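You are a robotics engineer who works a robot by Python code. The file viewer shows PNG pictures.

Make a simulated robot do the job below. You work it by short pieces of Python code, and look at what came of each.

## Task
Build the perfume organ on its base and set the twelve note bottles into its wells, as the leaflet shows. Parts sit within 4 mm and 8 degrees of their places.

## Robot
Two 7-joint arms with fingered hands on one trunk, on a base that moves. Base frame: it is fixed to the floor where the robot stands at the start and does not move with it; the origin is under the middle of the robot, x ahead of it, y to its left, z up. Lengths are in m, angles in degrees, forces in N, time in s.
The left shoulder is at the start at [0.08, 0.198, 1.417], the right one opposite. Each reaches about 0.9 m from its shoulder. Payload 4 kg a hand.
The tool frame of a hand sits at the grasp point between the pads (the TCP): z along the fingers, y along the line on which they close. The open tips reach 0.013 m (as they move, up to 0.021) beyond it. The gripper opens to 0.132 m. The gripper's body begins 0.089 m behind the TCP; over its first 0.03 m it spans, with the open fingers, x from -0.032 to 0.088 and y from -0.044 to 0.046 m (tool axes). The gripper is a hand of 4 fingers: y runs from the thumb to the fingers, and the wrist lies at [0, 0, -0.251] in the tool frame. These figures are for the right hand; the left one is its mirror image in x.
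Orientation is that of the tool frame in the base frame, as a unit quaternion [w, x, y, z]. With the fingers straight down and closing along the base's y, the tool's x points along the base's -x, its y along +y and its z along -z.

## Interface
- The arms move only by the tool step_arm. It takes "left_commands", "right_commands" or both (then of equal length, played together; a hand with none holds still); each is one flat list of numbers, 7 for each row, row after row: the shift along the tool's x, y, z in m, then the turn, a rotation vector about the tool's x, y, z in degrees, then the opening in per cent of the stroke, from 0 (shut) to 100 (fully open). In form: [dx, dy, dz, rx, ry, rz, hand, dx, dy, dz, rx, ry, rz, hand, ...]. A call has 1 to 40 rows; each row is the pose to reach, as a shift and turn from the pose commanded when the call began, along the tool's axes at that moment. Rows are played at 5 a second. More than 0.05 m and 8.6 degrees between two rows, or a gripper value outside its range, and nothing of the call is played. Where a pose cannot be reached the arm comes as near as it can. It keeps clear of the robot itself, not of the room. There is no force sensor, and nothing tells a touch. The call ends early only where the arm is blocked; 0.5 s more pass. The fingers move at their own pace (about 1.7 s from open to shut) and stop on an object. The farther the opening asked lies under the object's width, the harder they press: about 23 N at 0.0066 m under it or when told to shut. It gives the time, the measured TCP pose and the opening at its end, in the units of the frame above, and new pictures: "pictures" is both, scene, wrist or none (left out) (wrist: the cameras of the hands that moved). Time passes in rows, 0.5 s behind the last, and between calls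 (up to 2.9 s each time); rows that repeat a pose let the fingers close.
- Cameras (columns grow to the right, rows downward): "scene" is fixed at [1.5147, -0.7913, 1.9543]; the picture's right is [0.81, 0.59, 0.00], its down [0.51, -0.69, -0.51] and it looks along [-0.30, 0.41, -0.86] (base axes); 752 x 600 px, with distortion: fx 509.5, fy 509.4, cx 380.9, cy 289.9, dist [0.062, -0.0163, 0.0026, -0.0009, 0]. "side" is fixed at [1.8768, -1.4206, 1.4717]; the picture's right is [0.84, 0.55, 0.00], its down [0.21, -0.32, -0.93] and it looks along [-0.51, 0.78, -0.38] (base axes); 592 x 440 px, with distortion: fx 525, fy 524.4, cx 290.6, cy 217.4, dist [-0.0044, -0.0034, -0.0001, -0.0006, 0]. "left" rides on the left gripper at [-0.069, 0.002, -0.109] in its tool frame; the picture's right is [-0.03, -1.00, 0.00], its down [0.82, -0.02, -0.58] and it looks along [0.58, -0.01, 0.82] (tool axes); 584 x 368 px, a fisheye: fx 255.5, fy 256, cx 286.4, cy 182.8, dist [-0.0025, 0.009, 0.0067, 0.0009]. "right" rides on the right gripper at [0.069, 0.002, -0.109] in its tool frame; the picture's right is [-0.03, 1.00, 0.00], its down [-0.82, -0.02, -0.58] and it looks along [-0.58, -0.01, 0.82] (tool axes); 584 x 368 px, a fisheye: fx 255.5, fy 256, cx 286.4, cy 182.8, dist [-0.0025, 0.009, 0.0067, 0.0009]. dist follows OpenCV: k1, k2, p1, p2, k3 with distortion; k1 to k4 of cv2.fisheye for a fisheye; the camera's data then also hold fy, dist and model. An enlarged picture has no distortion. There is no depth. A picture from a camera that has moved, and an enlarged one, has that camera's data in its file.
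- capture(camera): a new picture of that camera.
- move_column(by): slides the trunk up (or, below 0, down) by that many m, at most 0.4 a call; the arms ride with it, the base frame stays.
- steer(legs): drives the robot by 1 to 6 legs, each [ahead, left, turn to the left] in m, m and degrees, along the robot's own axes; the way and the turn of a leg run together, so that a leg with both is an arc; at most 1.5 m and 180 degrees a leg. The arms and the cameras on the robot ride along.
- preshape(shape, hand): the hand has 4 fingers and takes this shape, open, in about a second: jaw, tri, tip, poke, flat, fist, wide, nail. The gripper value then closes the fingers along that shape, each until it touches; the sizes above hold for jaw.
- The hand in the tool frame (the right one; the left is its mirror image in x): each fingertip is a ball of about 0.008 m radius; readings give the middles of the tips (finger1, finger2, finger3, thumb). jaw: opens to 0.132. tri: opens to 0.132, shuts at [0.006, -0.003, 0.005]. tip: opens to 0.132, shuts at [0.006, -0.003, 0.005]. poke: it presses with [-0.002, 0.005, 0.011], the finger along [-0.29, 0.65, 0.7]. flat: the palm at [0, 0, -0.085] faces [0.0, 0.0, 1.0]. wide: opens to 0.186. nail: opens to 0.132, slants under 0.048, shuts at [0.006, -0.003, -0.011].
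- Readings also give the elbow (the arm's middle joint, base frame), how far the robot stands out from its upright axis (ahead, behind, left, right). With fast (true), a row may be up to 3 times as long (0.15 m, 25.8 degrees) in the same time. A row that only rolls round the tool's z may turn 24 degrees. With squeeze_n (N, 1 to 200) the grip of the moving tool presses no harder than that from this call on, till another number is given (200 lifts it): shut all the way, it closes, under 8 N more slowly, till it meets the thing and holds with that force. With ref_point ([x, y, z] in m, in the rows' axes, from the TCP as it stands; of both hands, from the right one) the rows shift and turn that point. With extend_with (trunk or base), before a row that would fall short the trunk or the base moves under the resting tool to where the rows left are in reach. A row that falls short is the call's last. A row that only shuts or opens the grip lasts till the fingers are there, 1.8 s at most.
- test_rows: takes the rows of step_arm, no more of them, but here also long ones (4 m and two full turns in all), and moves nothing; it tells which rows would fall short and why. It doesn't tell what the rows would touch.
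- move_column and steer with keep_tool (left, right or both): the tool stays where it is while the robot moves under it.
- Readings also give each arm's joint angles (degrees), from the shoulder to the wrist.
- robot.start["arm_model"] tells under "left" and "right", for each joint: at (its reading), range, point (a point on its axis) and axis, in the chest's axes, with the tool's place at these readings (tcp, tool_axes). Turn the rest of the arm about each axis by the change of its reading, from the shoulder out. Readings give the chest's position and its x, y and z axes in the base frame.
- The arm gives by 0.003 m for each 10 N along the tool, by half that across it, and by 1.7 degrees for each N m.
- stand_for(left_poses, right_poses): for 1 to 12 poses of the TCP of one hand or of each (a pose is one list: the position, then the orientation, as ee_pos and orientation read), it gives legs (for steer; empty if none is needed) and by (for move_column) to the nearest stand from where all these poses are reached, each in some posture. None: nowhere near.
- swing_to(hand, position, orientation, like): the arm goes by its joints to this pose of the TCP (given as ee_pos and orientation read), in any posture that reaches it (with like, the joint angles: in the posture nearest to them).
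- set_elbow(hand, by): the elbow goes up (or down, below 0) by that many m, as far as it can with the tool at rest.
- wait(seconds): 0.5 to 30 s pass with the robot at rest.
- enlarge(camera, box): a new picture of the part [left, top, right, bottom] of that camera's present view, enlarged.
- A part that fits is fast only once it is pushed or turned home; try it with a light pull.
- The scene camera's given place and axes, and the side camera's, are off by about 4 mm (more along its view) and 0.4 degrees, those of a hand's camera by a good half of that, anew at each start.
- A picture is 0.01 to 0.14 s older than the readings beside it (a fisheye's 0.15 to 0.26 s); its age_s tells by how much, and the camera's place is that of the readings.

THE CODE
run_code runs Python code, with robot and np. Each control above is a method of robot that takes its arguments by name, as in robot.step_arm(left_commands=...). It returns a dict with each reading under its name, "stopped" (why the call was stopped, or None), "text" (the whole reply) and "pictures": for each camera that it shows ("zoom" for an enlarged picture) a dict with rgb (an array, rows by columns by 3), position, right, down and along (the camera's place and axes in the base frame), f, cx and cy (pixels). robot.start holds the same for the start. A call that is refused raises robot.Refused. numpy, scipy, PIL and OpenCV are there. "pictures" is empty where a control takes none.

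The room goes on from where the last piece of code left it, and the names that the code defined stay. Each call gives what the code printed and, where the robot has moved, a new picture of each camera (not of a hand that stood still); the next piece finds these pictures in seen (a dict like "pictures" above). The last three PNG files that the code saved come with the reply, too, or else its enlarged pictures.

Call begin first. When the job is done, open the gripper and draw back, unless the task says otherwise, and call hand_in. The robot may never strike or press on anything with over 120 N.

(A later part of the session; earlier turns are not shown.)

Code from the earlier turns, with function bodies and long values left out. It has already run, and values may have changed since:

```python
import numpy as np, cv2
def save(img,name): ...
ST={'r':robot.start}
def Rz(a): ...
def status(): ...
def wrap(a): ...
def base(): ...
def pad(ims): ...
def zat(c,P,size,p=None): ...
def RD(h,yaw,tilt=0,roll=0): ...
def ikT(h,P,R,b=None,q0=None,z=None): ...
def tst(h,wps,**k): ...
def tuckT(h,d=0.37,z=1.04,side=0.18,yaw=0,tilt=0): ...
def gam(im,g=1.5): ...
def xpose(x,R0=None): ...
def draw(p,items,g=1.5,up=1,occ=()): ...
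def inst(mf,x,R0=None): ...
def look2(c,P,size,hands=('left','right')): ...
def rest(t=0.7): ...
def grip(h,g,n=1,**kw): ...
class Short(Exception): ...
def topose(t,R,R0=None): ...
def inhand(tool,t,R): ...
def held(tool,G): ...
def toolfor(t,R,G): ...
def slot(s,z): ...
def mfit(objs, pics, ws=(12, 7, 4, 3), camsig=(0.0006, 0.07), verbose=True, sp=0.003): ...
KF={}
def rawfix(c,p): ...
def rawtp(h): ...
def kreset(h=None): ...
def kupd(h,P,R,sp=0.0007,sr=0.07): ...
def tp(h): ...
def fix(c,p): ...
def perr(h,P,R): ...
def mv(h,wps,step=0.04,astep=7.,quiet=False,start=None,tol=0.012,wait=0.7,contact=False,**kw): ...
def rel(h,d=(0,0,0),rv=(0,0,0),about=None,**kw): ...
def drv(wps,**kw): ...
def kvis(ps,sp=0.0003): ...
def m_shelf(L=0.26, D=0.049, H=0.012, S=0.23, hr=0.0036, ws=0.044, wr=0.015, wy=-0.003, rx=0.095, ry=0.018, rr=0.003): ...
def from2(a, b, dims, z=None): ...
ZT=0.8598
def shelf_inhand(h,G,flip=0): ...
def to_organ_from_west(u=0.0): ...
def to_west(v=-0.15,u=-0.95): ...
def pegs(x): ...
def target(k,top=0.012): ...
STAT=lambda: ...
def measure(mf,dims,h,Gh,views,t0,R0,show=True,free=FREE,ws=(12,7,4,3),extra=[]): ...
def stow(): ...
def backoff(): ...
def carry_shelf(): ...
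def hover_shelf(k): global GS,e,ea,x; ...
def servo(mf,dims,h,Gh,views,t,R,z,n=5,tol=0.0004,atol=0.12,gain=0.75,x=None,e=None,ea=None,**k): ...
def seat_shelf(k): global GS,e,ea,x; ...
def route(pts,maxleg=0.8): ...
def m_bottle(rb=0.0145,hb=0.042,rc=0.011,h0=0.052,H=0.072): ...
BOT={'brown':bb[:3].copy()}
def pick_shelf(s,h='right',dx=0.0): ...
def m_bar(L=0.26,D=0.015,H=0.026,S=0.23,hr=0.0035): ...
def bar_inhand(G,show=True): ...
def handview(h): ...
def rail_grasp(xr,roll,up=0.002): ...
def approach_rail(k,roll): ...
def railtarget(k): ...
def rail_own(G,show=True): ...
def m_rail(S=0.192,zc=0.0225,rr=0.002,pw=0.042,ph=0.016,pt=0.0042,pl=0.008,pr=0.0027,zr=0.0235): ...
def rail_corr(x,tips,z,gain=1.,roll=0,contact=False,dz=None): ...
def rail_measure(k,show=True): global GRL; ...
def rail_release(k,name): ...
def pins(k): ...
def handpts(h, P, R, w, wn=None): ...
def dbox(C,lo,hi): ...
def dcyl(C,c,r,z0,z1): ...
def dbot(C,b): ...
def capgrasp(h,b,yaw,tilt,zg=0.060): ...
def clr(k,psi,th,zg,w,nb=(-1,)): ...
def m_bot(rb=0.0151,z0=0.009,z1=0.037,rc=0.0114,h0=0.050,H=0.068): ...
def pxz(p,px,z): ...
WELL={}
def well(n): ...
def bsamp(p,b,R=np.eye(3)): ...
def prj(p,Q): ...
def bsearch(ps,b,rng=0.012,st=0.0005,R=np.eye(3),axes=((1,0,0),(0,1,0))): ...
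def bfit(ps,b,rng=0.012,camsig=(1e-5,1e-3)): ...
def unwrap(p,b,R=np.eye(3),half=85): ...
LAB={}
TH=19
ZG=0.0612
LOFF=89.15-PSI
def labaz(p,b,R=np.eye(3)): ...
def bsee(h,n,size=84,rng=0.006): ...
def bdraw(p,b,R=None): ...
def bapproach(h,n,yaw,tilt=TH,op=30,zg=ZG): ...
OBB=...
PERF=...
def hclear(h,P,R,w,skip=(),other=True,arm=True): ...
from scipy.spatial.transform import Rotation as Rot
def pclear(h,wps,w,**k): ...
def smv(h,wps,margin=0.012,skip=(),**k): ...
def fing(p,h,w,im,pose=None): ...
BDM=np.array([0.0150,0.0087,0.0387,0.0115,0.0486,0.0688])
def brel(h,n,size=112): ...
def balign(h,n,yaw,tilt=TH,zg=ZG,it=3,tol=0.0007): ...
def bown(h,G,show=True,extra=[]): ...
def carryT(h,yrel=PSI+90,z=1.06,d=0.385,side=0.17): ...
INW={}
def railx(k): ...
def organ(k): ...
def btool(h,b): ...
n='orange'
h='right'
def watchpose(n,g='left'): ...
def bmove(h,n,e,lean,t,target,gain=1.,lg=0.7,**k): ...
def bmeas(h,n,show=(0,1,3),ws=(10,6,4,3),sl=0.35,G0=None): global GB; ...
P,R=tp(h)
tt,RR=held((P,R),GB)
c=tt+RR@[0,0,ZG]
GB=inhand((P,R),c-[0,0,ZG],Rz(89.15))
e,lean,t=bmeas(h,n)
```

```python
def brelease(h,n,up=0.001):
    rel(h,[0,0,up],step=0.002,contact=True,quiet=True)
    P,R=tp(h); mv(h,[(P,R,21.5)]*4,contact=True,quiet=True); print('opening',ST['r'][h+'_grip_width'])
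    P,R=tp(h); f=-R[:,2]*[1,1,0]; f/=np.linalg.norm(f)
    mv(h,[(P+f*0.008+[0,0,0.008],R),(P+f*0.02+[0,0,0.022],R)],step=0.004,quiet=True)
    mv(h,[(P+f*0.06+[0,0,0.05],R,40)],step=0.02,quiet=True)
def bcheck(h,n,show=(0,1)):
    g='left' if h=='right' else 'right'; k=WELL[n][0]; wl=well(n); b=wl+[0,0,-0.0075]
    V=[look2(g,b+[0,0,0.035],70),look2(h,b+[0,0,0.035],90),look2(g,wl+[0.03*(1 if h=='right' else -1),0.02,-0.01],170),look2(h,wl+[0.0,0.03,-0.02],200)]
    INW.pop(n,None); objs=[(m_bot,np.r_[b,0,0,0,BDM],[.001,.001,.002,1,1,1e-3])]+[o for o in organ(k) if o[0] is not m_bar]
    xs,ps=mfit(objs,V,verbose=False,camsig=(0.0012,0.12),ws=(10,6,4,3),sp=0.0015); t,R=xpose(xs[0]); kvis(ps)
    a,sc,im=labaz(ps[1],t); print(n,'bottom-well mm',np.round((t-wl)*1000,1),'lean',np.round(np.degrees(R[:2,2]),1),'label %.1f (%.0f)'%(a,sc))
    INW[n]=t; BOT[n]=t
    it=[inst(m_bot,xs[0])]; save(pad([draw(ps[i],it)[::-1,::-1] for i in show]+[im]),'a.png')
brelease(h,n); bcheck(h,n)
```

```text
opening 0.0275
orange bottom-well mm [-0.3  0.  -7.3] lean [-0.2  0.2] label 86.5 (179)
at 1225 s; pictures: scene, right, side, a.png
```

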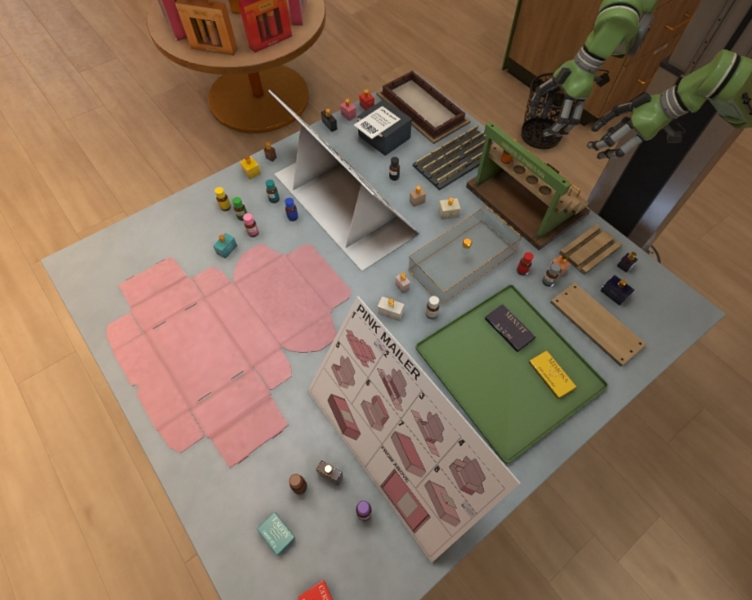

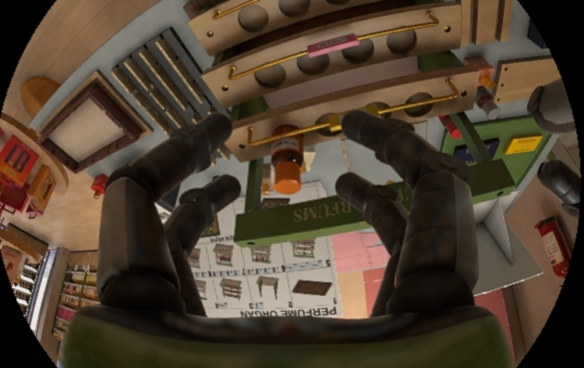

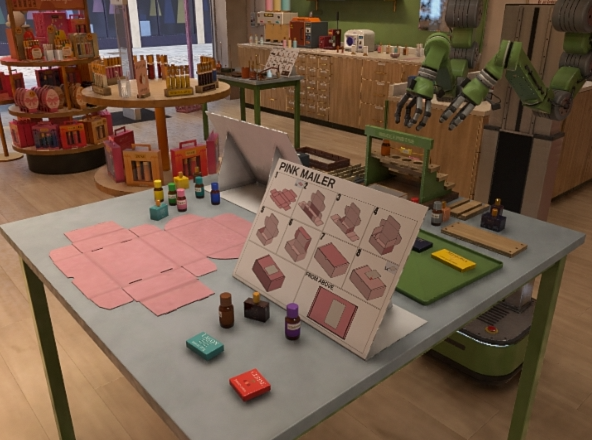

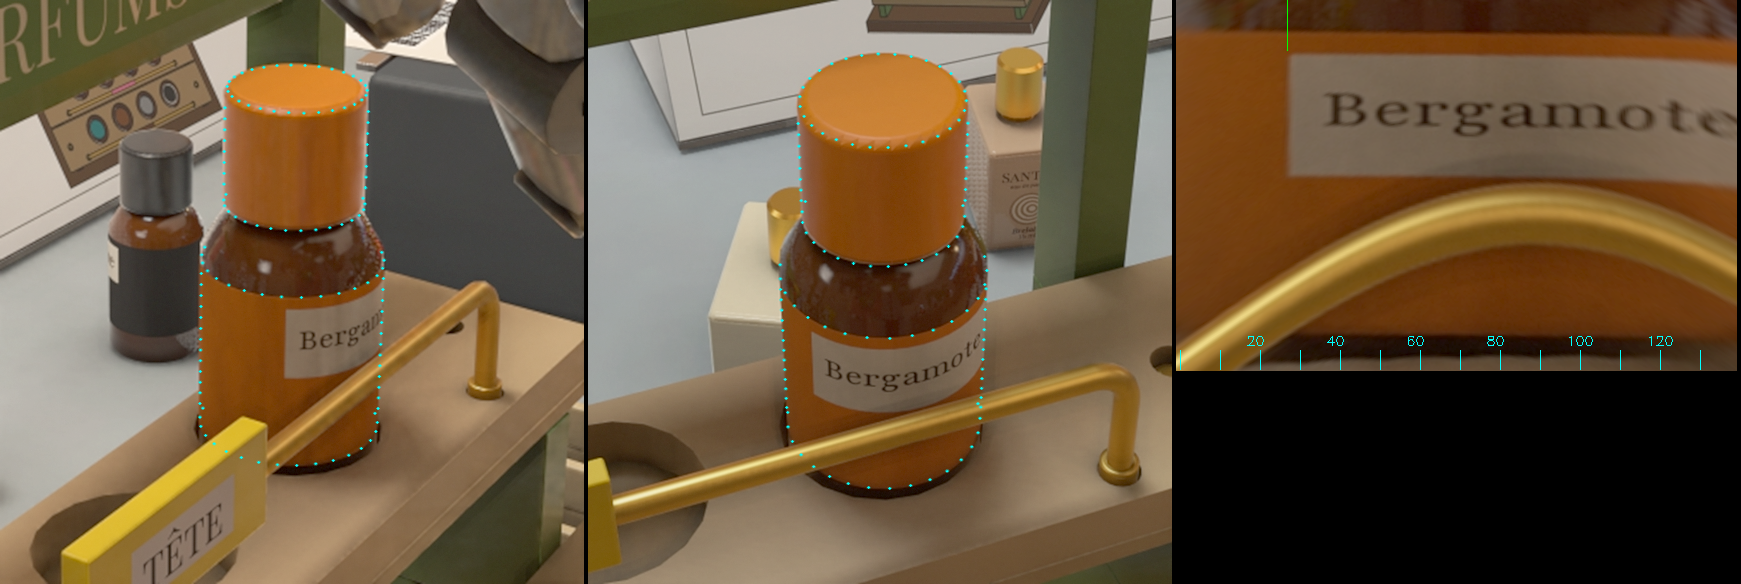

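```python
def sstow(op=40):
    smv('left',[tuckT('left',d=0.34,z=1.06,side=0.17,tilt=12)+(op,)]); smv('right',[tuckT('right',d=0.34,z=1.06,side=0.17,tilt=12)+(op,)])
P,R=tp('left'); smv('left',[(P+[0.08,0.05,0],R)])
sstow()
for b in ((0.36,0.93,180),(0.3,0.93,180),(0.36,0.94,-170)):
    for yw,tl in ((-100,19),(-100,30),(-120,19),(-80,19)):
        P,R=capgrasp('left',BOT['white'],yw,tl,ZG); print(b,yw,tl,ikT('left',P,R,b=np.array(b)),ikT('left',P+[0,0.02,0.08],R,b=np.array(b))[1:],hclear('left',P,R,0.04,skip=('white',),other=False))
STG=np.array([0.50,0.535,ZT])
for h_,b in (('left',(0.36,1.0,-90)),('right',(0.55,1.0,-90))):
    print(h_,[(yw,round(float(ikT(h_,*capgrasp(h_,STG,yw,TH,ZG),b=np.array(b))[1]),1)) for yw in range(-250,80,20)])
```

```text
(0.36, 0.93, 180) -100 19 (array([ 79.,  62., -12.,  26., 161.,  65.,  74.]), np.float64(2.8), np.float64(1.0)) (np.float64(0.0), np.float64(0.0)) (-0.0024, 'glass')
(0.36, 0.93, 180) -100 30 (array([ 79.,  46., -12.,  51., 161.,  64.,  74.]), np.float64(0.7), np.float64(0.8)) (np.float64(0.0), np.float64(0.0)) (-0.0038, 'glass')
(0.36, 0.93, 180) -120 19 (array([ 81.,  57., -12.,  35., 161.,  72.,  50.]), np.float64(10.8), np.float64(5.8)) (np.float64(0.0), np.float64(0.0)) (-0.0037, 'glass')
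(0.36, 0.93, 180) -80 19 (array([ 77.,  65., -12.,  19., 154.,  62., 101.]), np.float64(4.9), np.float64(1.7)) (np.float64(0.0), np.float64(0.0)) (0.006, 'glass')
(0.3, 0.93, 180) -100 19 (array([ 85.,  57., -12.,  34., 161.,  71.,  65.]), np.float64(1.9), np.float64(1.0)) (np.float64(0.0), np.float64(0.0)) (-0.0024, 'glass')
(0.3, 0.93, 180) -100 30 (array([ 85.,  44., -12.,  55., 161.,  68.,  68.]), np.float64(2.2), np.float64(2.7)) (np.float64(0.0), np.float64(0.0)) (-0.0038, 'glass')
(0.3, 0.93, 180) -120 19 (array([ 86.,  56., -12.,  39., 161.,  76.,  43.]), np.float64(10.7), np.float64(6.2)) (np.float64(0.0), np.float64(0.0)) (-0.0037, 'glass')
(0.3, 0.93, 180) -80 19 (array([ 82.,  65., -12.,  19., 156.,  63.,  94.]), np.float64(0.1), np.float64(0.0)) (np.float64(0.0), np.float64(0.0)) (0.006, 'glass')
(0.36, 0.94, -170) -100 19 (array([ 66.,  64., -12.,  22., 161.,  61.,  79.]), np.float64(5.1), np.float64(1.6)) (np.float64(0.0), np.float64(0.0)) (-0.0024, 'glass')
(0.36, 0.94, -170) -100 30 (array([ 66.,  43.,   1.,  38., 161.,  61.,  79.]), np.float64(0.0), np.float64(0.0)) (np.float64(0.0), np.float64(0.0)) (-0.0038, 'glass')
(0.36, 0.94, -170) -120 19 (array([ 67.,  59., -12.,  33., 161.,  69.,  55.]), np.float64(11.6), np.float64(5.7)) (np.float64(0.0), np.float64(0.0)) (-0.0037, 'glass')
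(0.36, 0.94, -170) -80 19 (array([ 63.,  65., -12.,  19., 153.,  61., 105.]), np.float64(8.5), np.float64(3.0)) (np.float64(0.0), np.float64(0.0)) (0.006, 'glass')
left [(-250, 0.0), (-230, 0.0), (-210, 0.0), (-190, 0.0), (-170, 0.0), (-150, 0.0), (-130, 0.0), (-110, 0.0), (-90, 0.0), (-70, 0.0), (-50, 0.0), (-30, 0.0), (-10, 0.0), (10, 0.0), (30, 0.0), (50, 1.5), (70, 19.8)]
right [(-250, 31.5), (-230, 16.3), (-210, 3.5), (-190, 0.0), (-170, 0.0), (-150, 0.0), (-130, 0.0), (-110, 0.0), (-90, 0.0), (-70, 0.0), (-50, 0.0), (-30, 0.0), (-10, 0.0), (10, 0.0), (30, 0.0), (50, 0.0), (70, 0.0)]
at 1232 s; pictures: scene, right, left, side
```

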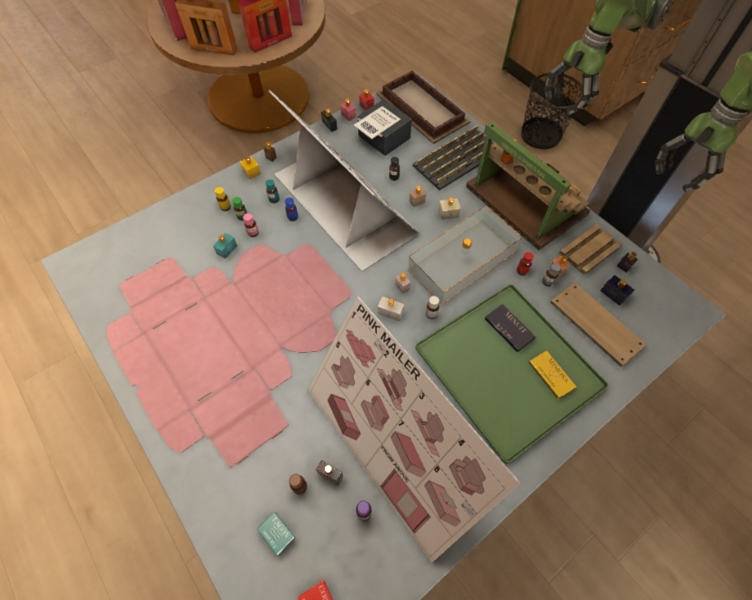

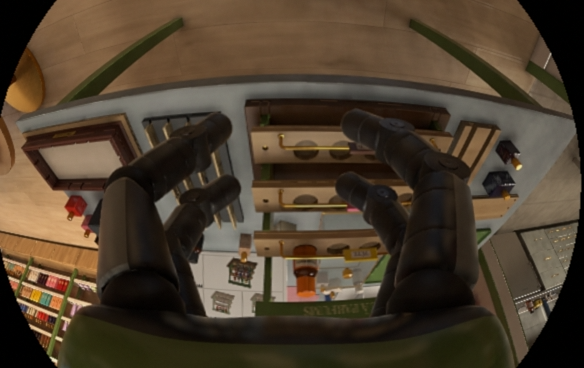

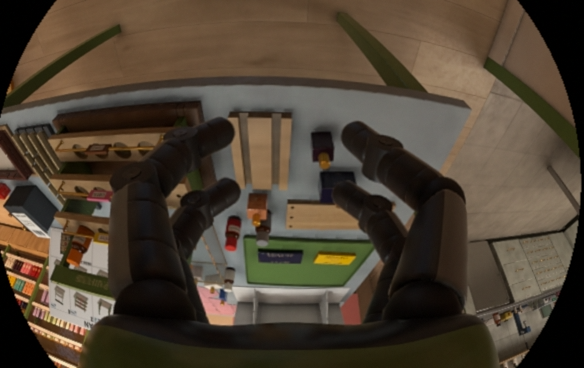

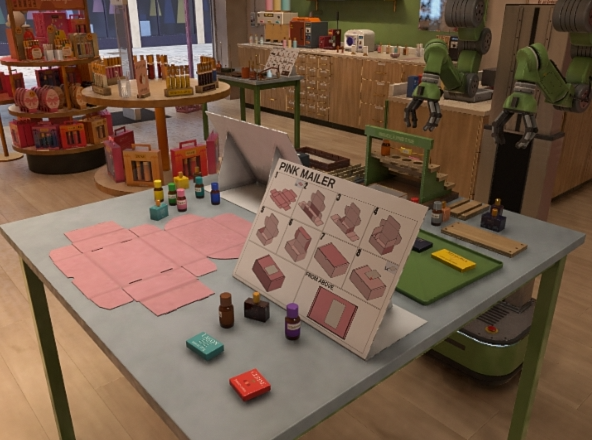

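```python
def capgrasp(h,b,yaw,tilt,zg=ZG,pair=-1):
    R=RD(h,yaw,tilt); sx=1 if h=='right' else -1
    return np.array(b)+[0,0,zg]-R@[0.018*sx*pair,0,0.005],R
for yw,tl in ((-100,25),(-90,25),(-90,30),(-80,25)):
    P,R=capgrasp('left',BOT['white'],yw,tl,ZG,1); b=(0.33,0.93,180); print(yw,tl,ikT('left',P,R,b=np.array(b)),hclear('left',P,R,0.04,skip=('white',),other=False))
route([(0.33,1.06,-90)]); route([(0.33,1.06,180),(0.33,0.935,180)]); status(); print(tp('left')[0])
```

```text
-100 25 (array([ 81.,  60., -12.,  29., 161.,  60.,  74.]), np.float64(5.8), np.float64(2.9)) (0.0298, 'tray')
-90 25 (array([ 81.,  65., -12.,  19., 160.,  54.,  87.]), np.float64(3.6), np.float64(1.1)) (0.0296, 'tray')
-90 30 (array([ 81.,  51.,  -1.,  30., 158.,  58.,  87.]), np.float64(0.0), np.float64(0.0)) (0.0296, 'tray')
-80 25 (array([ 80.,  65., -12.,  19., 154.,  55., 101.]), np.float64(5.4), np.float64(1.7)) (0.0298, 'tray')
base [  0.3304   1.0545 -90.25  ]
base [   0.3288    0.9326 -179.65  ]
time 1241.8
robot x, y, heading [1.6667, 0.5502, 165.3]
stands out [0.368, 0.275, 0.275, 0.275]
chest position [1.6673, 0.5543, 1.4332]
trunk travel left (down, up) [-0.842, -0.002]
left_ee_pos [1.2978, 0.4756, 1.0636]
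left_joint angles [-7.6, -50.7, 60.5, 114.2, 119.3, 146.4, 37.6]
left_elbow [1.6022, 0.3583, 1.1656]
left_grip_width 0.0527
right_ee_pos [1.3873, 0.8027, 1.0562]
right_joint angles [-8.1, -49.9, 57.8, 115.7, 119.8, 145.5, 39.2]
right_elbow [1.7101, 0.7598, 1.1617]
right_grip_width 0.0519
[-0.0086  0.7662  1.0625]
at 1242 s; pictures: scene, right, left, side
```

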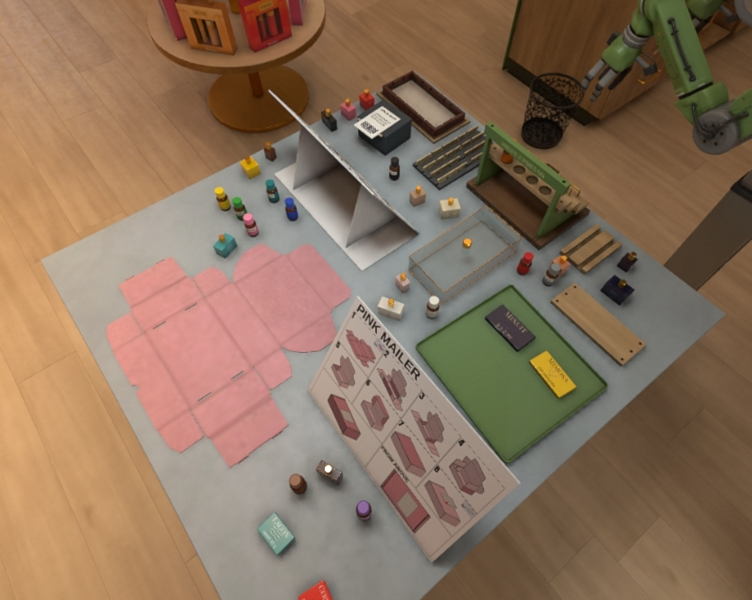

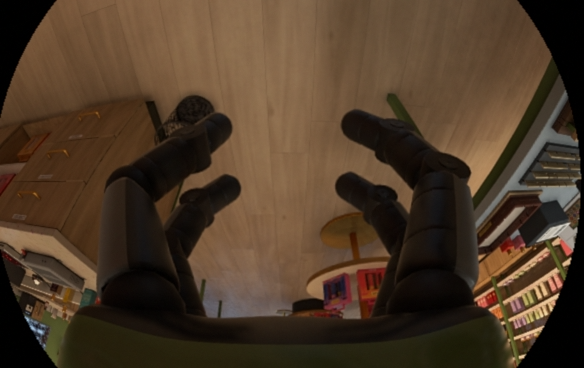

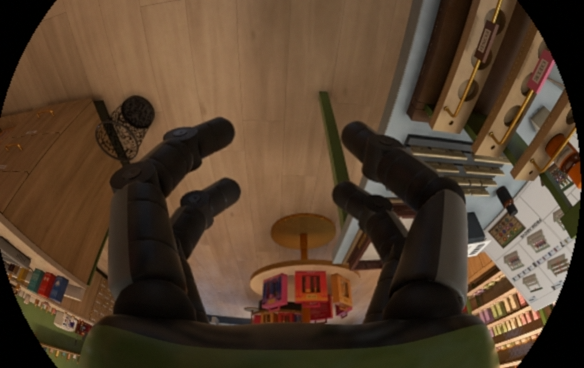

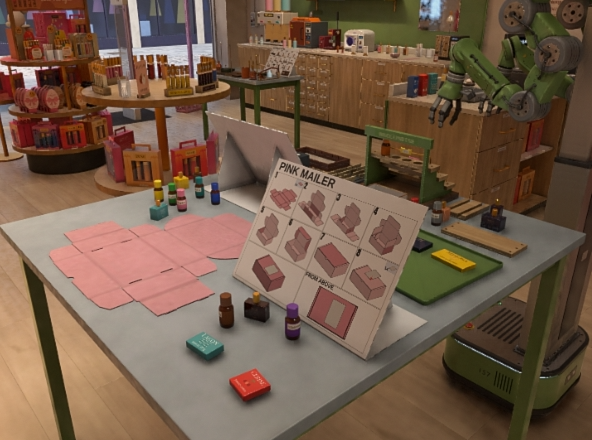

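```python
sh=np.array([0.25,0.735,0]); wps=[]
for a in (178,200,225,250,272):
    wps.append((sh+[0.33*np.cos(np.radians(a)),0.33*np.sin(np.radians(a)),1.15],RD('left',a,33)))
wps.append(([0.24,0.25,1.12],RD('left',-90,33)))
P,R=capgrasp('left',BOT['white'],-90,33,ZG,1)
wps.append((P+[0,0.03,0.09],R))
print(pclear('left',wps,0.053))
print(smv('left',wps)); status()
p=bsee('left','white',90,rng=0.015); a,sc,im=labaz(p,BOT['white'])
save(pad([bdraw(p,BOT['white']),gam(look2('left',BOT['white']+[0,0,0.03],260)['rgb'])[::-1,::-1]]),'a.png')
```

```text
(0.043, 'bar')
(0.043, 'bar')
time 1249.2
robot x, y, heading [1.6667, 0.5502, 165.3]
stands out [0.365, 0.275, 0.898, 0.275]
chest position [1.6653, 0.5513, 1.4328]
trunk travel left (down, up) [-0.842, -0.002]
left_ee_pos [1.2766, -0.2395, 1.0235]
left_joint angles [79.8, 32.4, 12.3, 59.3, 149.5, 84.7, 75.8]
left_elbow [1.4419, 0.1716, 1.1966]
left_grip_width 0.053
right_ee_pos [1.3848, 0.8022, 1.056]
right_joint angles [-7.8, -49.9, 57.6, 115.7, 120.0, 145.4, 39.1]
right_elbow [1.7097, 0.7535, 1.1628]
right_grip_width 0.0519
white at [0.157  0.0538 0.8598] moved mm [1.  0.8] score 0.52
at 1249 s; pictures: scene, left, side, a.png
```

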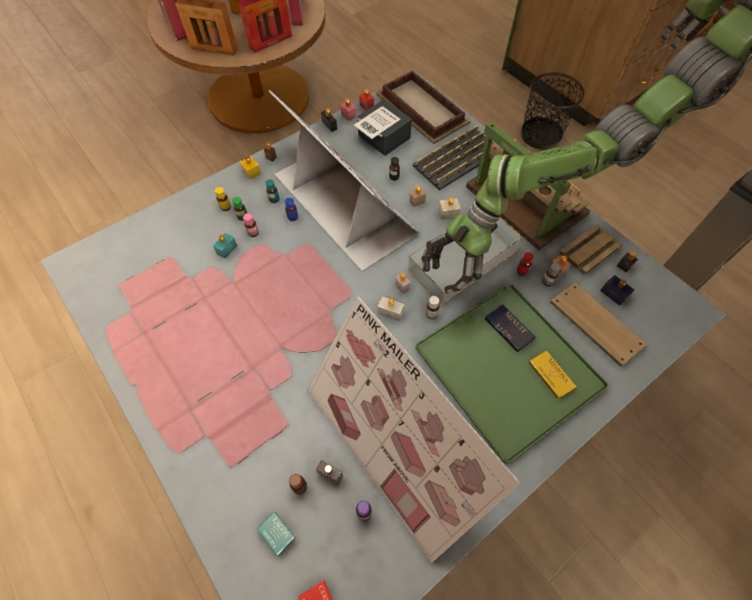

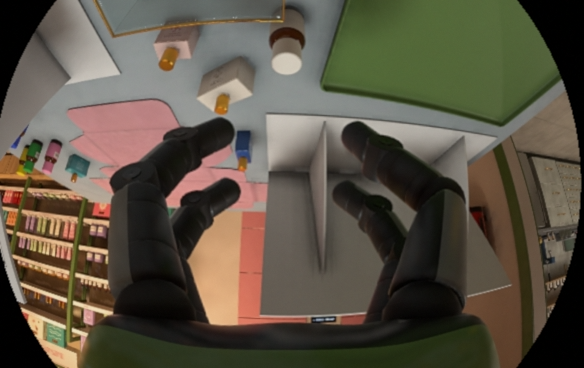

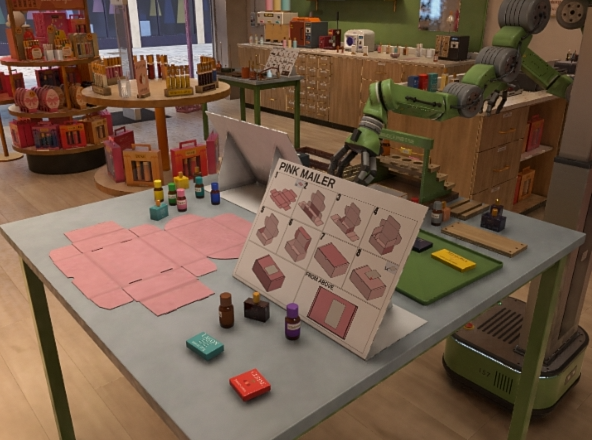

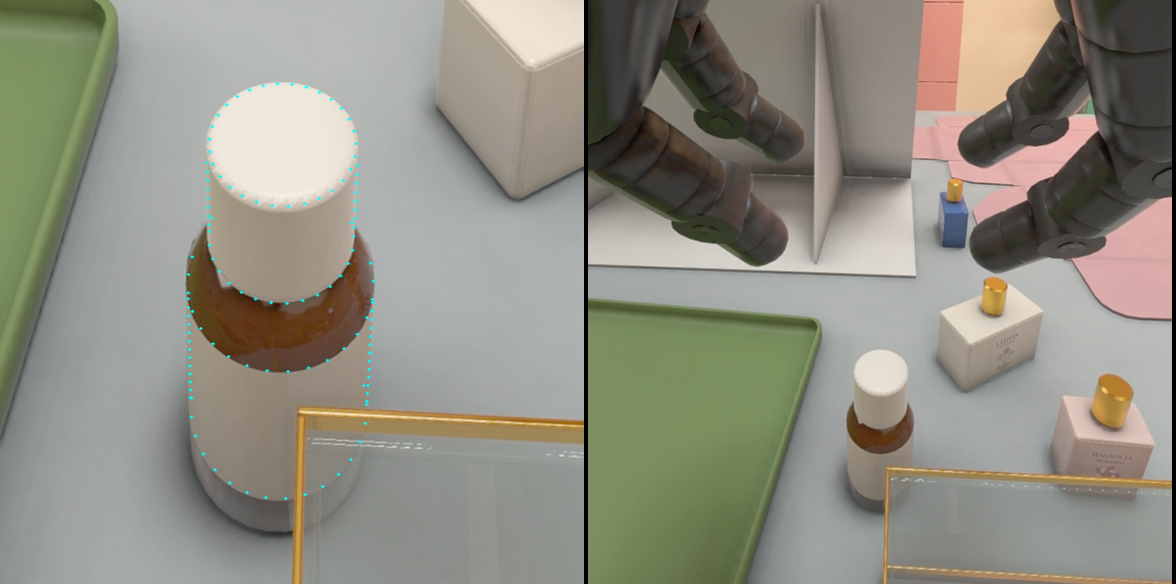

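```python
def balign(h,n,yaw,tilt=TH,zg=ZG,pair=-1,it=3,tol=0.0007):
    for i in range(it+1):
        p,b,sc=brel(h,n); P1,R1=p['tool']; P,R=capgrasp(h,b,yaw,tilt,zg,pair); e=P-P1; print('b',b,'%.2f'%sc,'grasp err mm (tool)',np.round(R.T@(-e)*1000,1))
        if np.linalg.norm(e[:2])<tol and abs(e[2])<0.0012 or i==it: break
        rel(h,e*0.85,step=0.003,quiet=True)
    return p,b
def bapproach(h,n,yaw=None,tilt=TH,op=30,zg=ZG,pair=-1,margin=0.004,loff=LOFF,uselab=True):
    global GB
    Y=lambda: LAB[n]-loff if yaw is None else yaw
    P,R=capgrasp(h,BOT[n],Y(),tilt,zg,pair); smv(h,[(P+[0,0,0.05],R,op)],skip=(n,),step=0.03)
    p=bsee(h,n,rng=0.008); a,sc,im=labaz(p,BOT[n]); print('label %.1f (%.0f), was'%(a,sc),LAB.get(n))
    if uselab and sc>25 and abs(wrap(a-LAB.get(n,a)))<15: LAB[n]=LAB.get(n,a)+wrap(a-LAB.get(n,a))
    P,R=capgrasp(h,BOT[n],Y(),tilt,zg,pair); print(smv(h,[(P+[0,0,0.02],R)],step=0.012,skip=(n,),margin=margin))
    p,b,sc=brel(h,n,100); P,R=capgrasp(h,b,Y(),tilt,zg,pair); print(smv(h,[(P,R)],step=0.006,skip=(n,),margin=margin))
    p,b=balign(h,n,Y(),tilt,zg,pair); GB=inhand(p['tool'],b,Rz(LAB[n]))
    save(pad([fing(p,h,ST['r'][h+'_grip_width'],np.ascontiguousarray(draw(p,[inst(m_bot,np.r_[b,0,0,0,BDM])])),p['tool'])[::-1,::-1],im]),'a.png'); return b
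robot.move_column(by=-0.04); rest(0.8); kreset()
b=bapproach('left','white',-90,33,pair=1,uselab=False); status()
```

```text
white at [0.1566 0.0553 0.8598] moved mm [-0.4  1.5] score 0.46
label 48.4 (138), was -85
(0.0456, 'glass')
(0.0303, 'tray')
b [0.1569 0.0551 0.8604] 0.44 grasp err mm (tool) [ 0.  1. -1.]
b [0.1562 0.0549 0.8615] 0.40 grasp err mm (tool) [-0.7 -0.5  0.7]
time 1258.1
robot x, y, heading [1.6667, 0.5502, 165.3]
stands out [0.365, 0.275, 0.924, 0.275]
chest position [1.6666, 0.5519, 1.3938]
trunk travel left (down, up) [-0.802, 0.038]
left_ee_pos [1.2691, -0.2651, 0.9351]
left_joint angles [80.3, 42.3, 2.9, 46.2, 154.9, 68.9, 82.4]
left_elbow [1.4339, 0.1477, 1.1736]
left_grip_width 0.0401
right_ee_pos [1.3867, 0.8015, 1.0157]
right_joint angles [-7.9, -49.9, 57.7, 115.7, 120.0, 145.4, 39.1]
right_elbow [1.7094, 0.7574, 1.1225]
right_grip_width 0.0519
at 1258 s; pictures: scene, right, left, side, a.png
```

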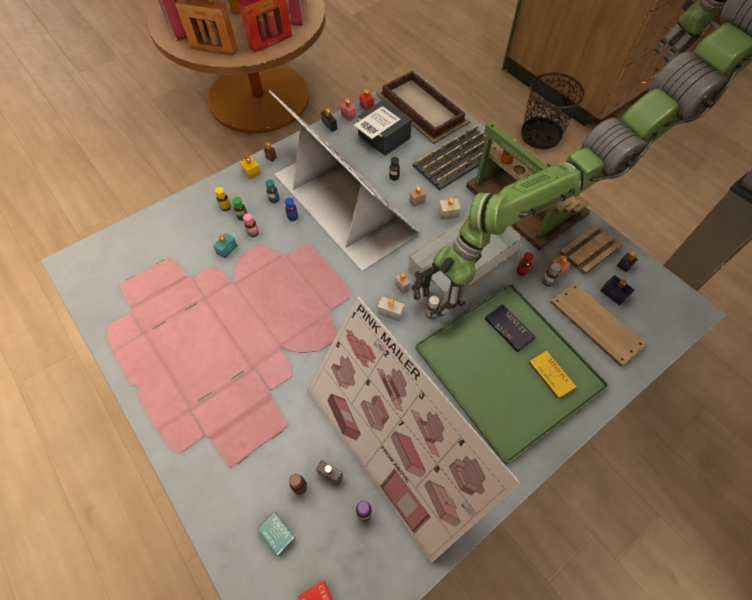

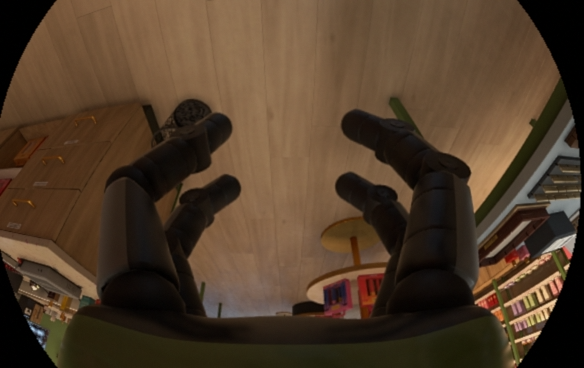

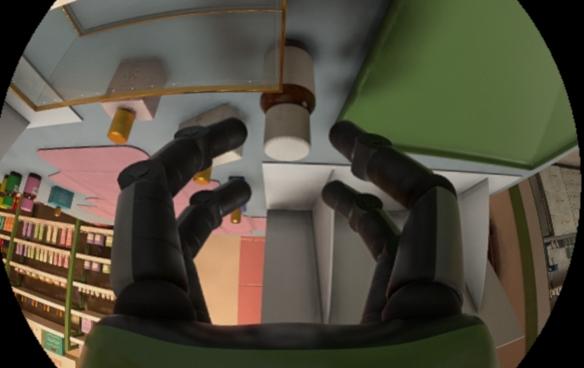

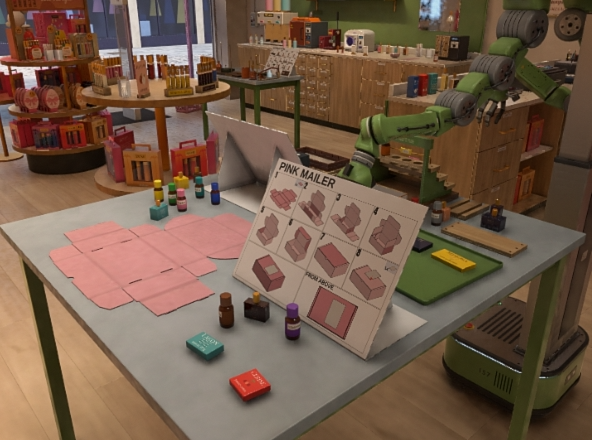

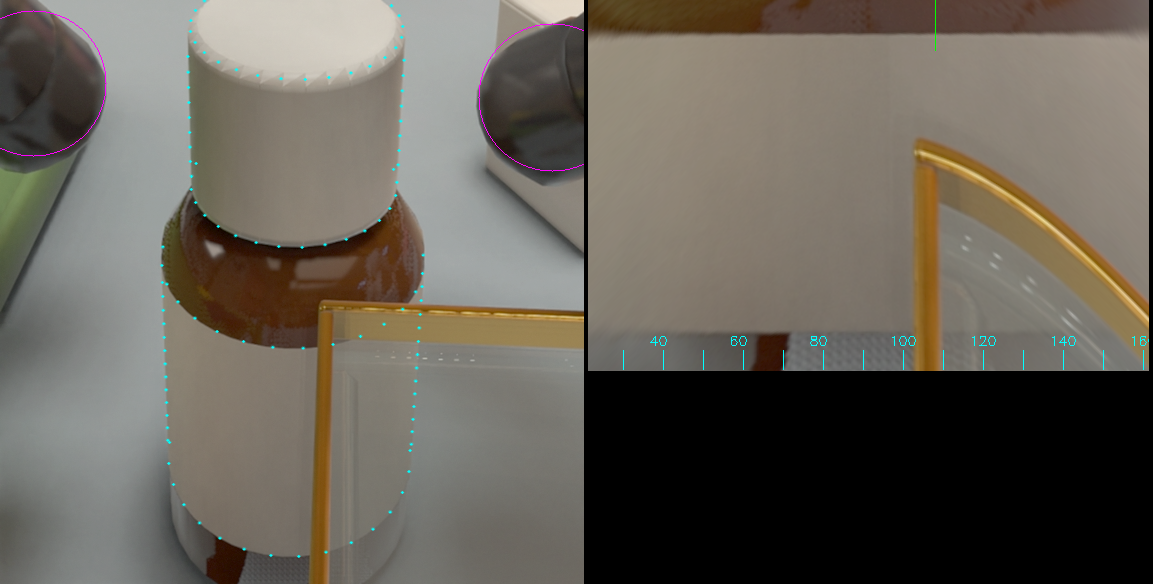

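```python
def bgrip(h):
    grip(h,19,squeeze_n=12); grip(h,13); rest(0.6); print(ST['r'][h+'_grip_width'],np.round(np.array(ST['r'][h+'_fingertips'])[:,1],4))
bgrip('left'); rel('left',[0,0,0.008],step=0.004,quiet=True)
robot.move_column(by=0.036); rest(0.8); kreset()
GB=bown('left',GB); WH=BOT.pop('white')
```

```text
0.0172 [ 0.0185  0.0129 -0.0135 -0.0165]
cap in tool mm [-17.8   0.4   4. ] axis lean world [ 0.3 -1. ] bottom [0.1548 0.0574 0.9046]
at 1266 s; pictures: scene, right, left, side, a.png
```

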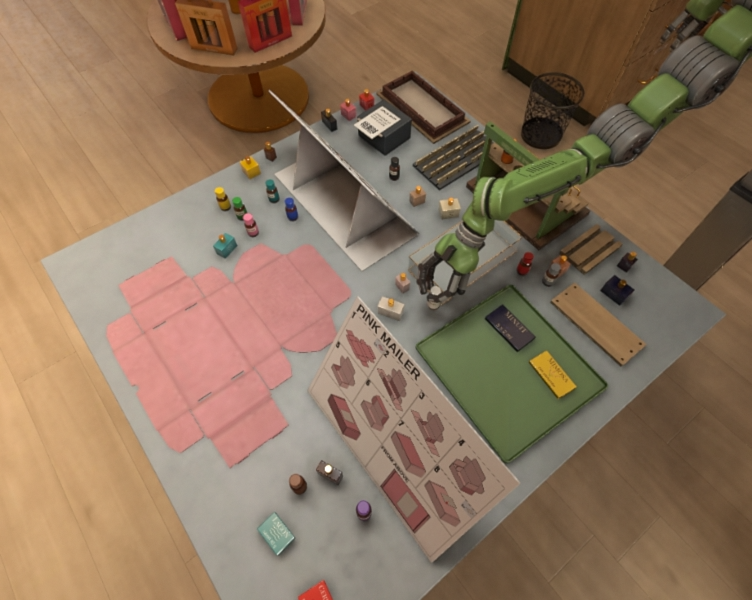

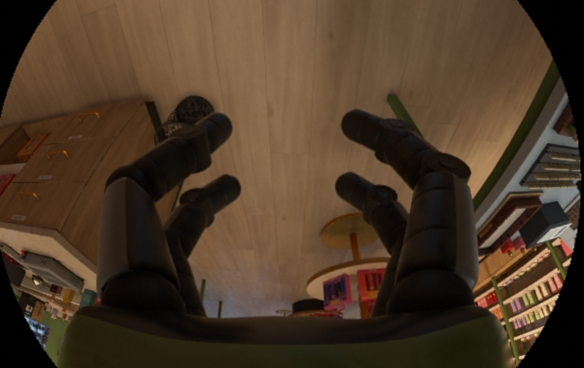

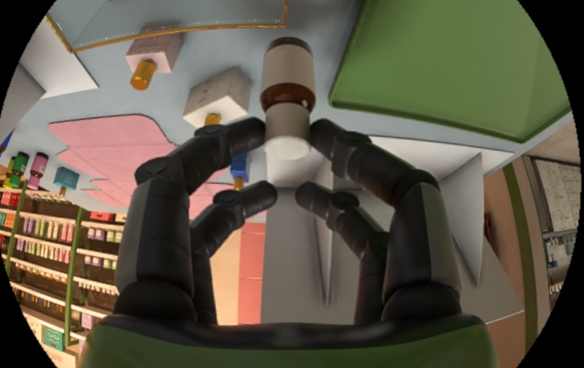

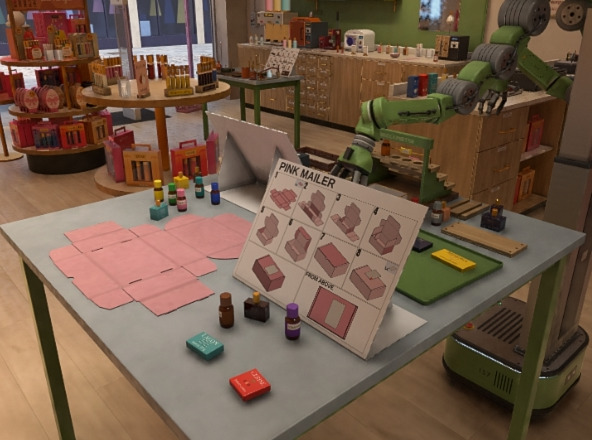

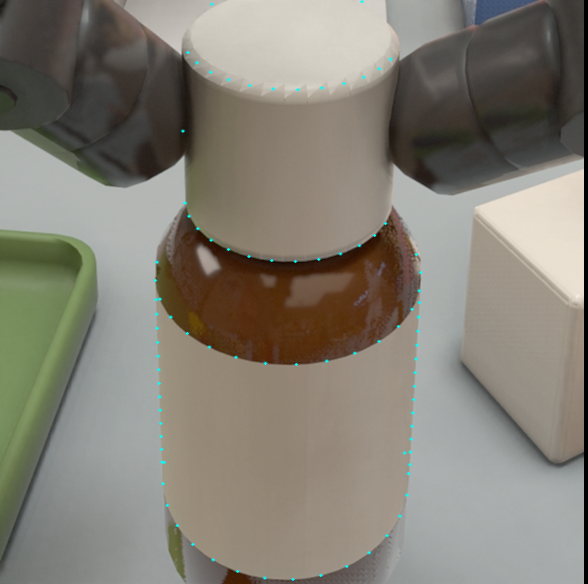

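```python
def bclear(h,wps,G,skip=()):
    P0,R0=tp(h); best=(9,'')
    for wp in wps:
        P1,R1=np.array(wp[0]),wp[1]; rv=Rot.from_matrix(R1@R0.T).as_rotvec(); m=int(max(np.linalg.norm(P1-P0)/0.008,np.linalg.norm(rv)/0.06,1))
        for f in np.linspace(0,1,m+1)[1:]:
            t,R=held((P0+(P1-P0)*f,Rot.from_rotvec(rv*f).as_matrix()@R0),G); C=t+np.array([[0,0,z] for z in (0.01,0.025,0.04,0.056)])@R.T; r=0.0175
            o={k_:(dbox(C,*v)-r).min() for k_,v in OBB.items() if k_ not in skip}
            for k_,c in PERF.items(): o['perf%d'%k_]=(dcyl(C,c,0.028,ZT,ZT+0.06)-r).min()
            for k_,b in BOT.items():
                if k_ not in skip: o[k_]=(dbot(C,b)-r).min()
            k_=min(o,key=o.get); best=min(best,(round(float(o[k_]),4),k_))
        P0,R0=P1,R1
    return best
def cmv(h,wps,margin=0.012,skip=(),**k):
    c=bclear(h,wps,GB,skip)
    if c[0]<margin: raise Short('bottle too close: %s'%(c,))
    return c,smv(h,wps,margin=margin,skip=skip,**k)
PERF[14]=np.array([0.075,-0.2])
P,R=tp('left')
print(cmv('left',[(P+[0,0,0.05],R),([0.24,0.2,1.09],R),([0.31,0.39,1.13],RD('left',-85,33))],step=0.03))
route([(0.40,1.12,180)])
b=base(); sh=np.r_[b[:2]+[-0.08,-0.198],0]
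print(cmv('left',[(sh+[0.34*np.cos(np.radians(a)),0.34*np.sin(np.radians(a)),1.12],RD('left',a,33)) for a in (250,225,200,185)],step=0.035))
route([(0.5,1.12,-90),(0.5,1.01,-90)])
print(tp('left')[0],tp('right')[0])
```

```text
((0.0243, 'glass'), (0.0628, 'mail2'))
base [  0.4039   1.1229 179.95  ]
((0.1196, 'rail1'), (0.1528, 'bar'))
base [  0.4993   1.0146 -89.55  ]
[0.7349 0.6007 1.1198] [0.3343 0.6764 1.0515]
at 1288 s; pictures: scene, right, left, side
```

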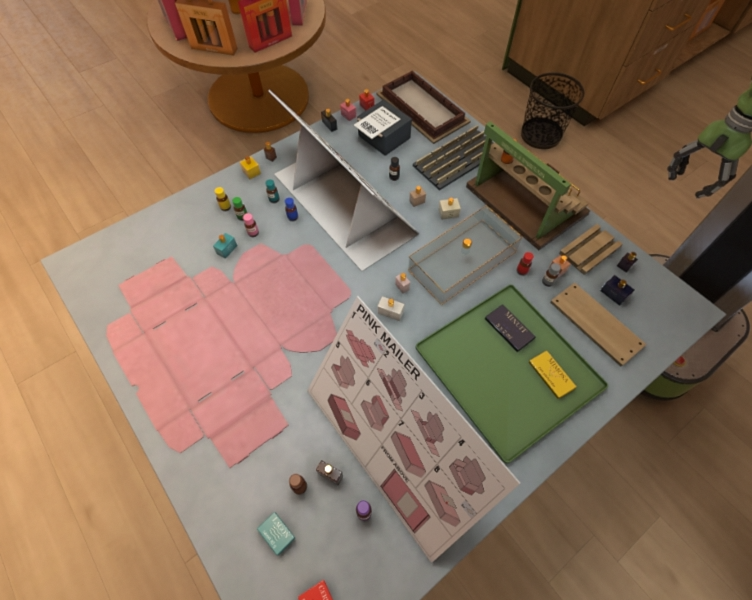

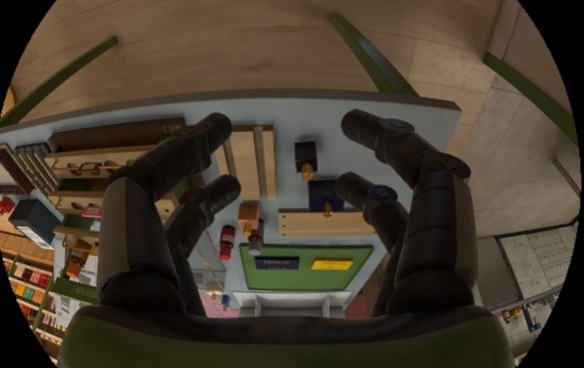

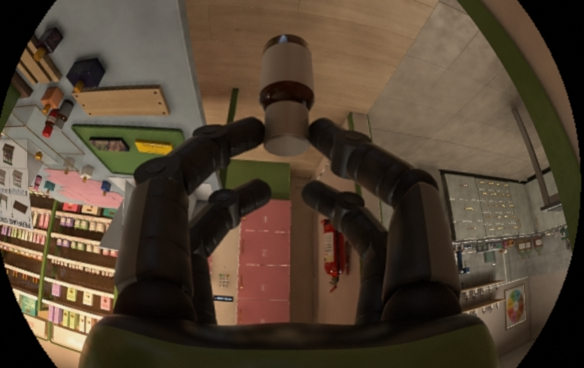

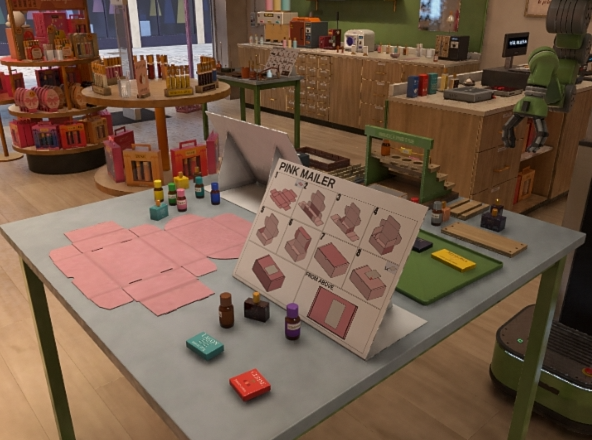

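```python
def bput(h,n,pos,az,op=30):
    global GB
    GB=bown(h,GB,show=False); P,R=toolfor(pos,Rz(az),GB)
    P0,R0=tp(h); print(cmv(h,[([P[0],P[1],min(P0[2],P[2]+0.14)],R),(P+[0,0,0.025],R)],step=0.03,skip=('table',)))
    GB=bown(h,GB,show=False); P,R=toolfor(pos,Rz(az),GB); mv(h,[(P+[0,0,0.003],R)],step=0.006,quiet=True)
    GB=bown(h,GB,show=False); z0=(GB[0]+GB[1]@[0,0,ZG])[2]; t,Rb=held(tp(h),GB)
    rel(h,[0,0,ZT-0.0008-t[2]],step=0.0015,quiet=True,contact=True)
    G=bown(h,GB,show=False); t,Rb=held(tp(h),G); print('slip mm %.1f'%(1000*(z0-(G[0]+G[1]@[0,0,ZG])[2])))
    P,R=tp(h); mv(h,[(P,R,21.5)]*4,contact=True,quiet=True); mv(h,[(P,R,op)]*2,quiet=True)
    BOT[n]=np.r_[t[:2],ZT]; LAB[n]=az
    mv(h,[(P+[0,0,0.02],R),(P+[0,0,0.05],R)],step=0.01,quiet=True)
    p=bsee(h,n); return p
p=bput('left','white',STG,-165)
save(pad([bdraw(p,BOT['white']),gam(zat('side',STG+[0,0,0.04],60)['rgb'])]),'a.png')
```

```text
cap in tool mm [-18.1   0.7   6.4] axis lean world [ 1.  -2.6] bottom [0.732  0.6152 1.0435]
Traceback (most recent call last):
  File "code146", line 13, in <module>
    p=bput('left','white',STG,-165)
  File "code146", line 4, in bput
    P0,R0=tp(h); print(cmv(h,[([P[0],P[1],min(P0[2],P[2]+0.14)],R),(P+[0,0,0.025],R)],step=0.03,skip=('table',)))
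                       ~~~^^^^^^^^^^^^^^^^^^^^^^^^^^^^^^^^^^^^^^^^^^^^^^^^^^^^^^^^^^^^^^^^^^^^^^^^^^^^^^^^^^^^^^
  File "code145", line 17, in cmv
    return c,smv(h,wps,margin=margin,skip=skip,**k)
             ~~~^^^^^^^^^^^^^^^^^^^^^^^^^^^^^^^^^^^
  File "code123", line 35, in smv
    k.setdefault('quiet',True); mv(h,wps,**k); return c
                                ~~^^^^^^^^^^^
Short: not moved: left hand would fall short: row 15, 16, 17 (row 15: joint 3, 5 at its end (1 is at the shoulder); short by 0.012 m and 1.0 degrees; another posture of the arm reaches the last pose; with extend_with the robot looks for a place from which the rows are in reach)
at 1288 s; pictures: scene, side, 3260_zoom.png
```

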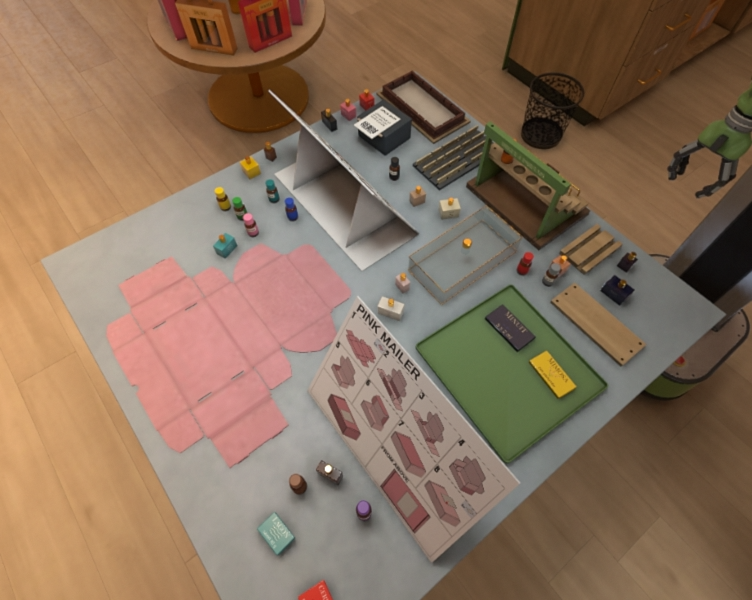

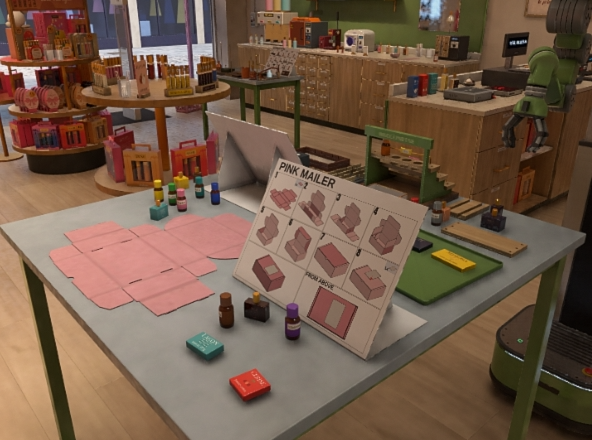

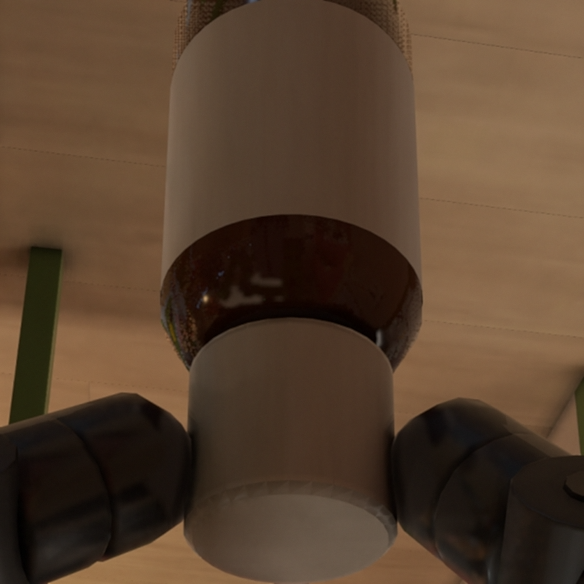

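```python
rest(0.5); print(ST['r']['left_grip_width'],np.round(np.array(ST['r']['left_fingertips']),4).tolist())
GB=bown('left',GB)
P0,R0=tp('left')
for pos in (STG,STG+[0,-0.03,0]):
  for az in (-165,-155,-145,-135):
    P,R=toolfor(pos,Rz(az),GB); r=tst('left',[([P[0],P[1],P[2]+0.1],R),(P,R)]); print(pos,az,str(r)[:160])
```

```text
0.0174 [[-0.0177, 0.0189, 0.0061], [0.0184, 0.0166, 0.0046], [0.0183, -0.0155, 0.0053], [-0.0193, -0.0164, 0.006]]
cap in tool mm [-18.2   0.7   6.2] axis lean world [ 1.  -2.7] bottom [0.732  0.6153 1.0436]
[0.5    0.535  0.8598] -165 left hand would fall short: row 13, 14, 15, 16 (row 13: joint 5 at its end (1 is at the shoulder); short by 0.006 m and 2.0 degrees; another posture of the arm 
[0.5    0.535  0.8598] -155 left hand would fall short: row 11, 12, 13, 14 (row 11: joint 5 at its end (1 is at the shoulder); short by 0.008 m and 2.0 degrees; another posture of the arm 
[0.5    0.535  0.8598] -145 left hand would fall short: row 11, 12, 13 (row 11: joint 5 at its end (1 is at the shoulder); short by 0.028 m and 0.0 degrees; another posture of the arm reac
[0.5    0.535  0.8598] -135 left hand would fall short: row 10, 11 (row 10: joint 3, 5 at its end (1 is at the shoulder); short by 0.024 m and 1.0 degrees; another posture of the arm reach
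[0.5    0.505  0.8598] -165 left hand would fall short: row 13, 14, 15, 16 (row 13: joint 3, 5 at its end (1 is at the shoulder); short by 0.012 m and 3.0 degrees; another posture of the a
[0.5    0.505  0.8598] -155 left hand would fall short: row 11, 12, 13, 14 (row 11: joint 5 at its end (1 is at the shoulder); short by 0.02 m and 5.0 degrees; another posture of the arm r
[0.5    0.505  0.8598] -145 left hand would fall short: row 11, 12, 13 (row 11: joint 5 at its end (1 is at the shoulder); short by 0.036 m and 0.0 degrees; another posture of the arm reac
[0.5    0.505  0.8598] -135 left hand would fall short: row 9, 10, 11 (row 9: joint 5 at its end (1 is at the shoulder); short by 0.006 m and 0.0 degrees; another posture of the arm reache
at 1288 s; pictures: scene, side, a.png
```

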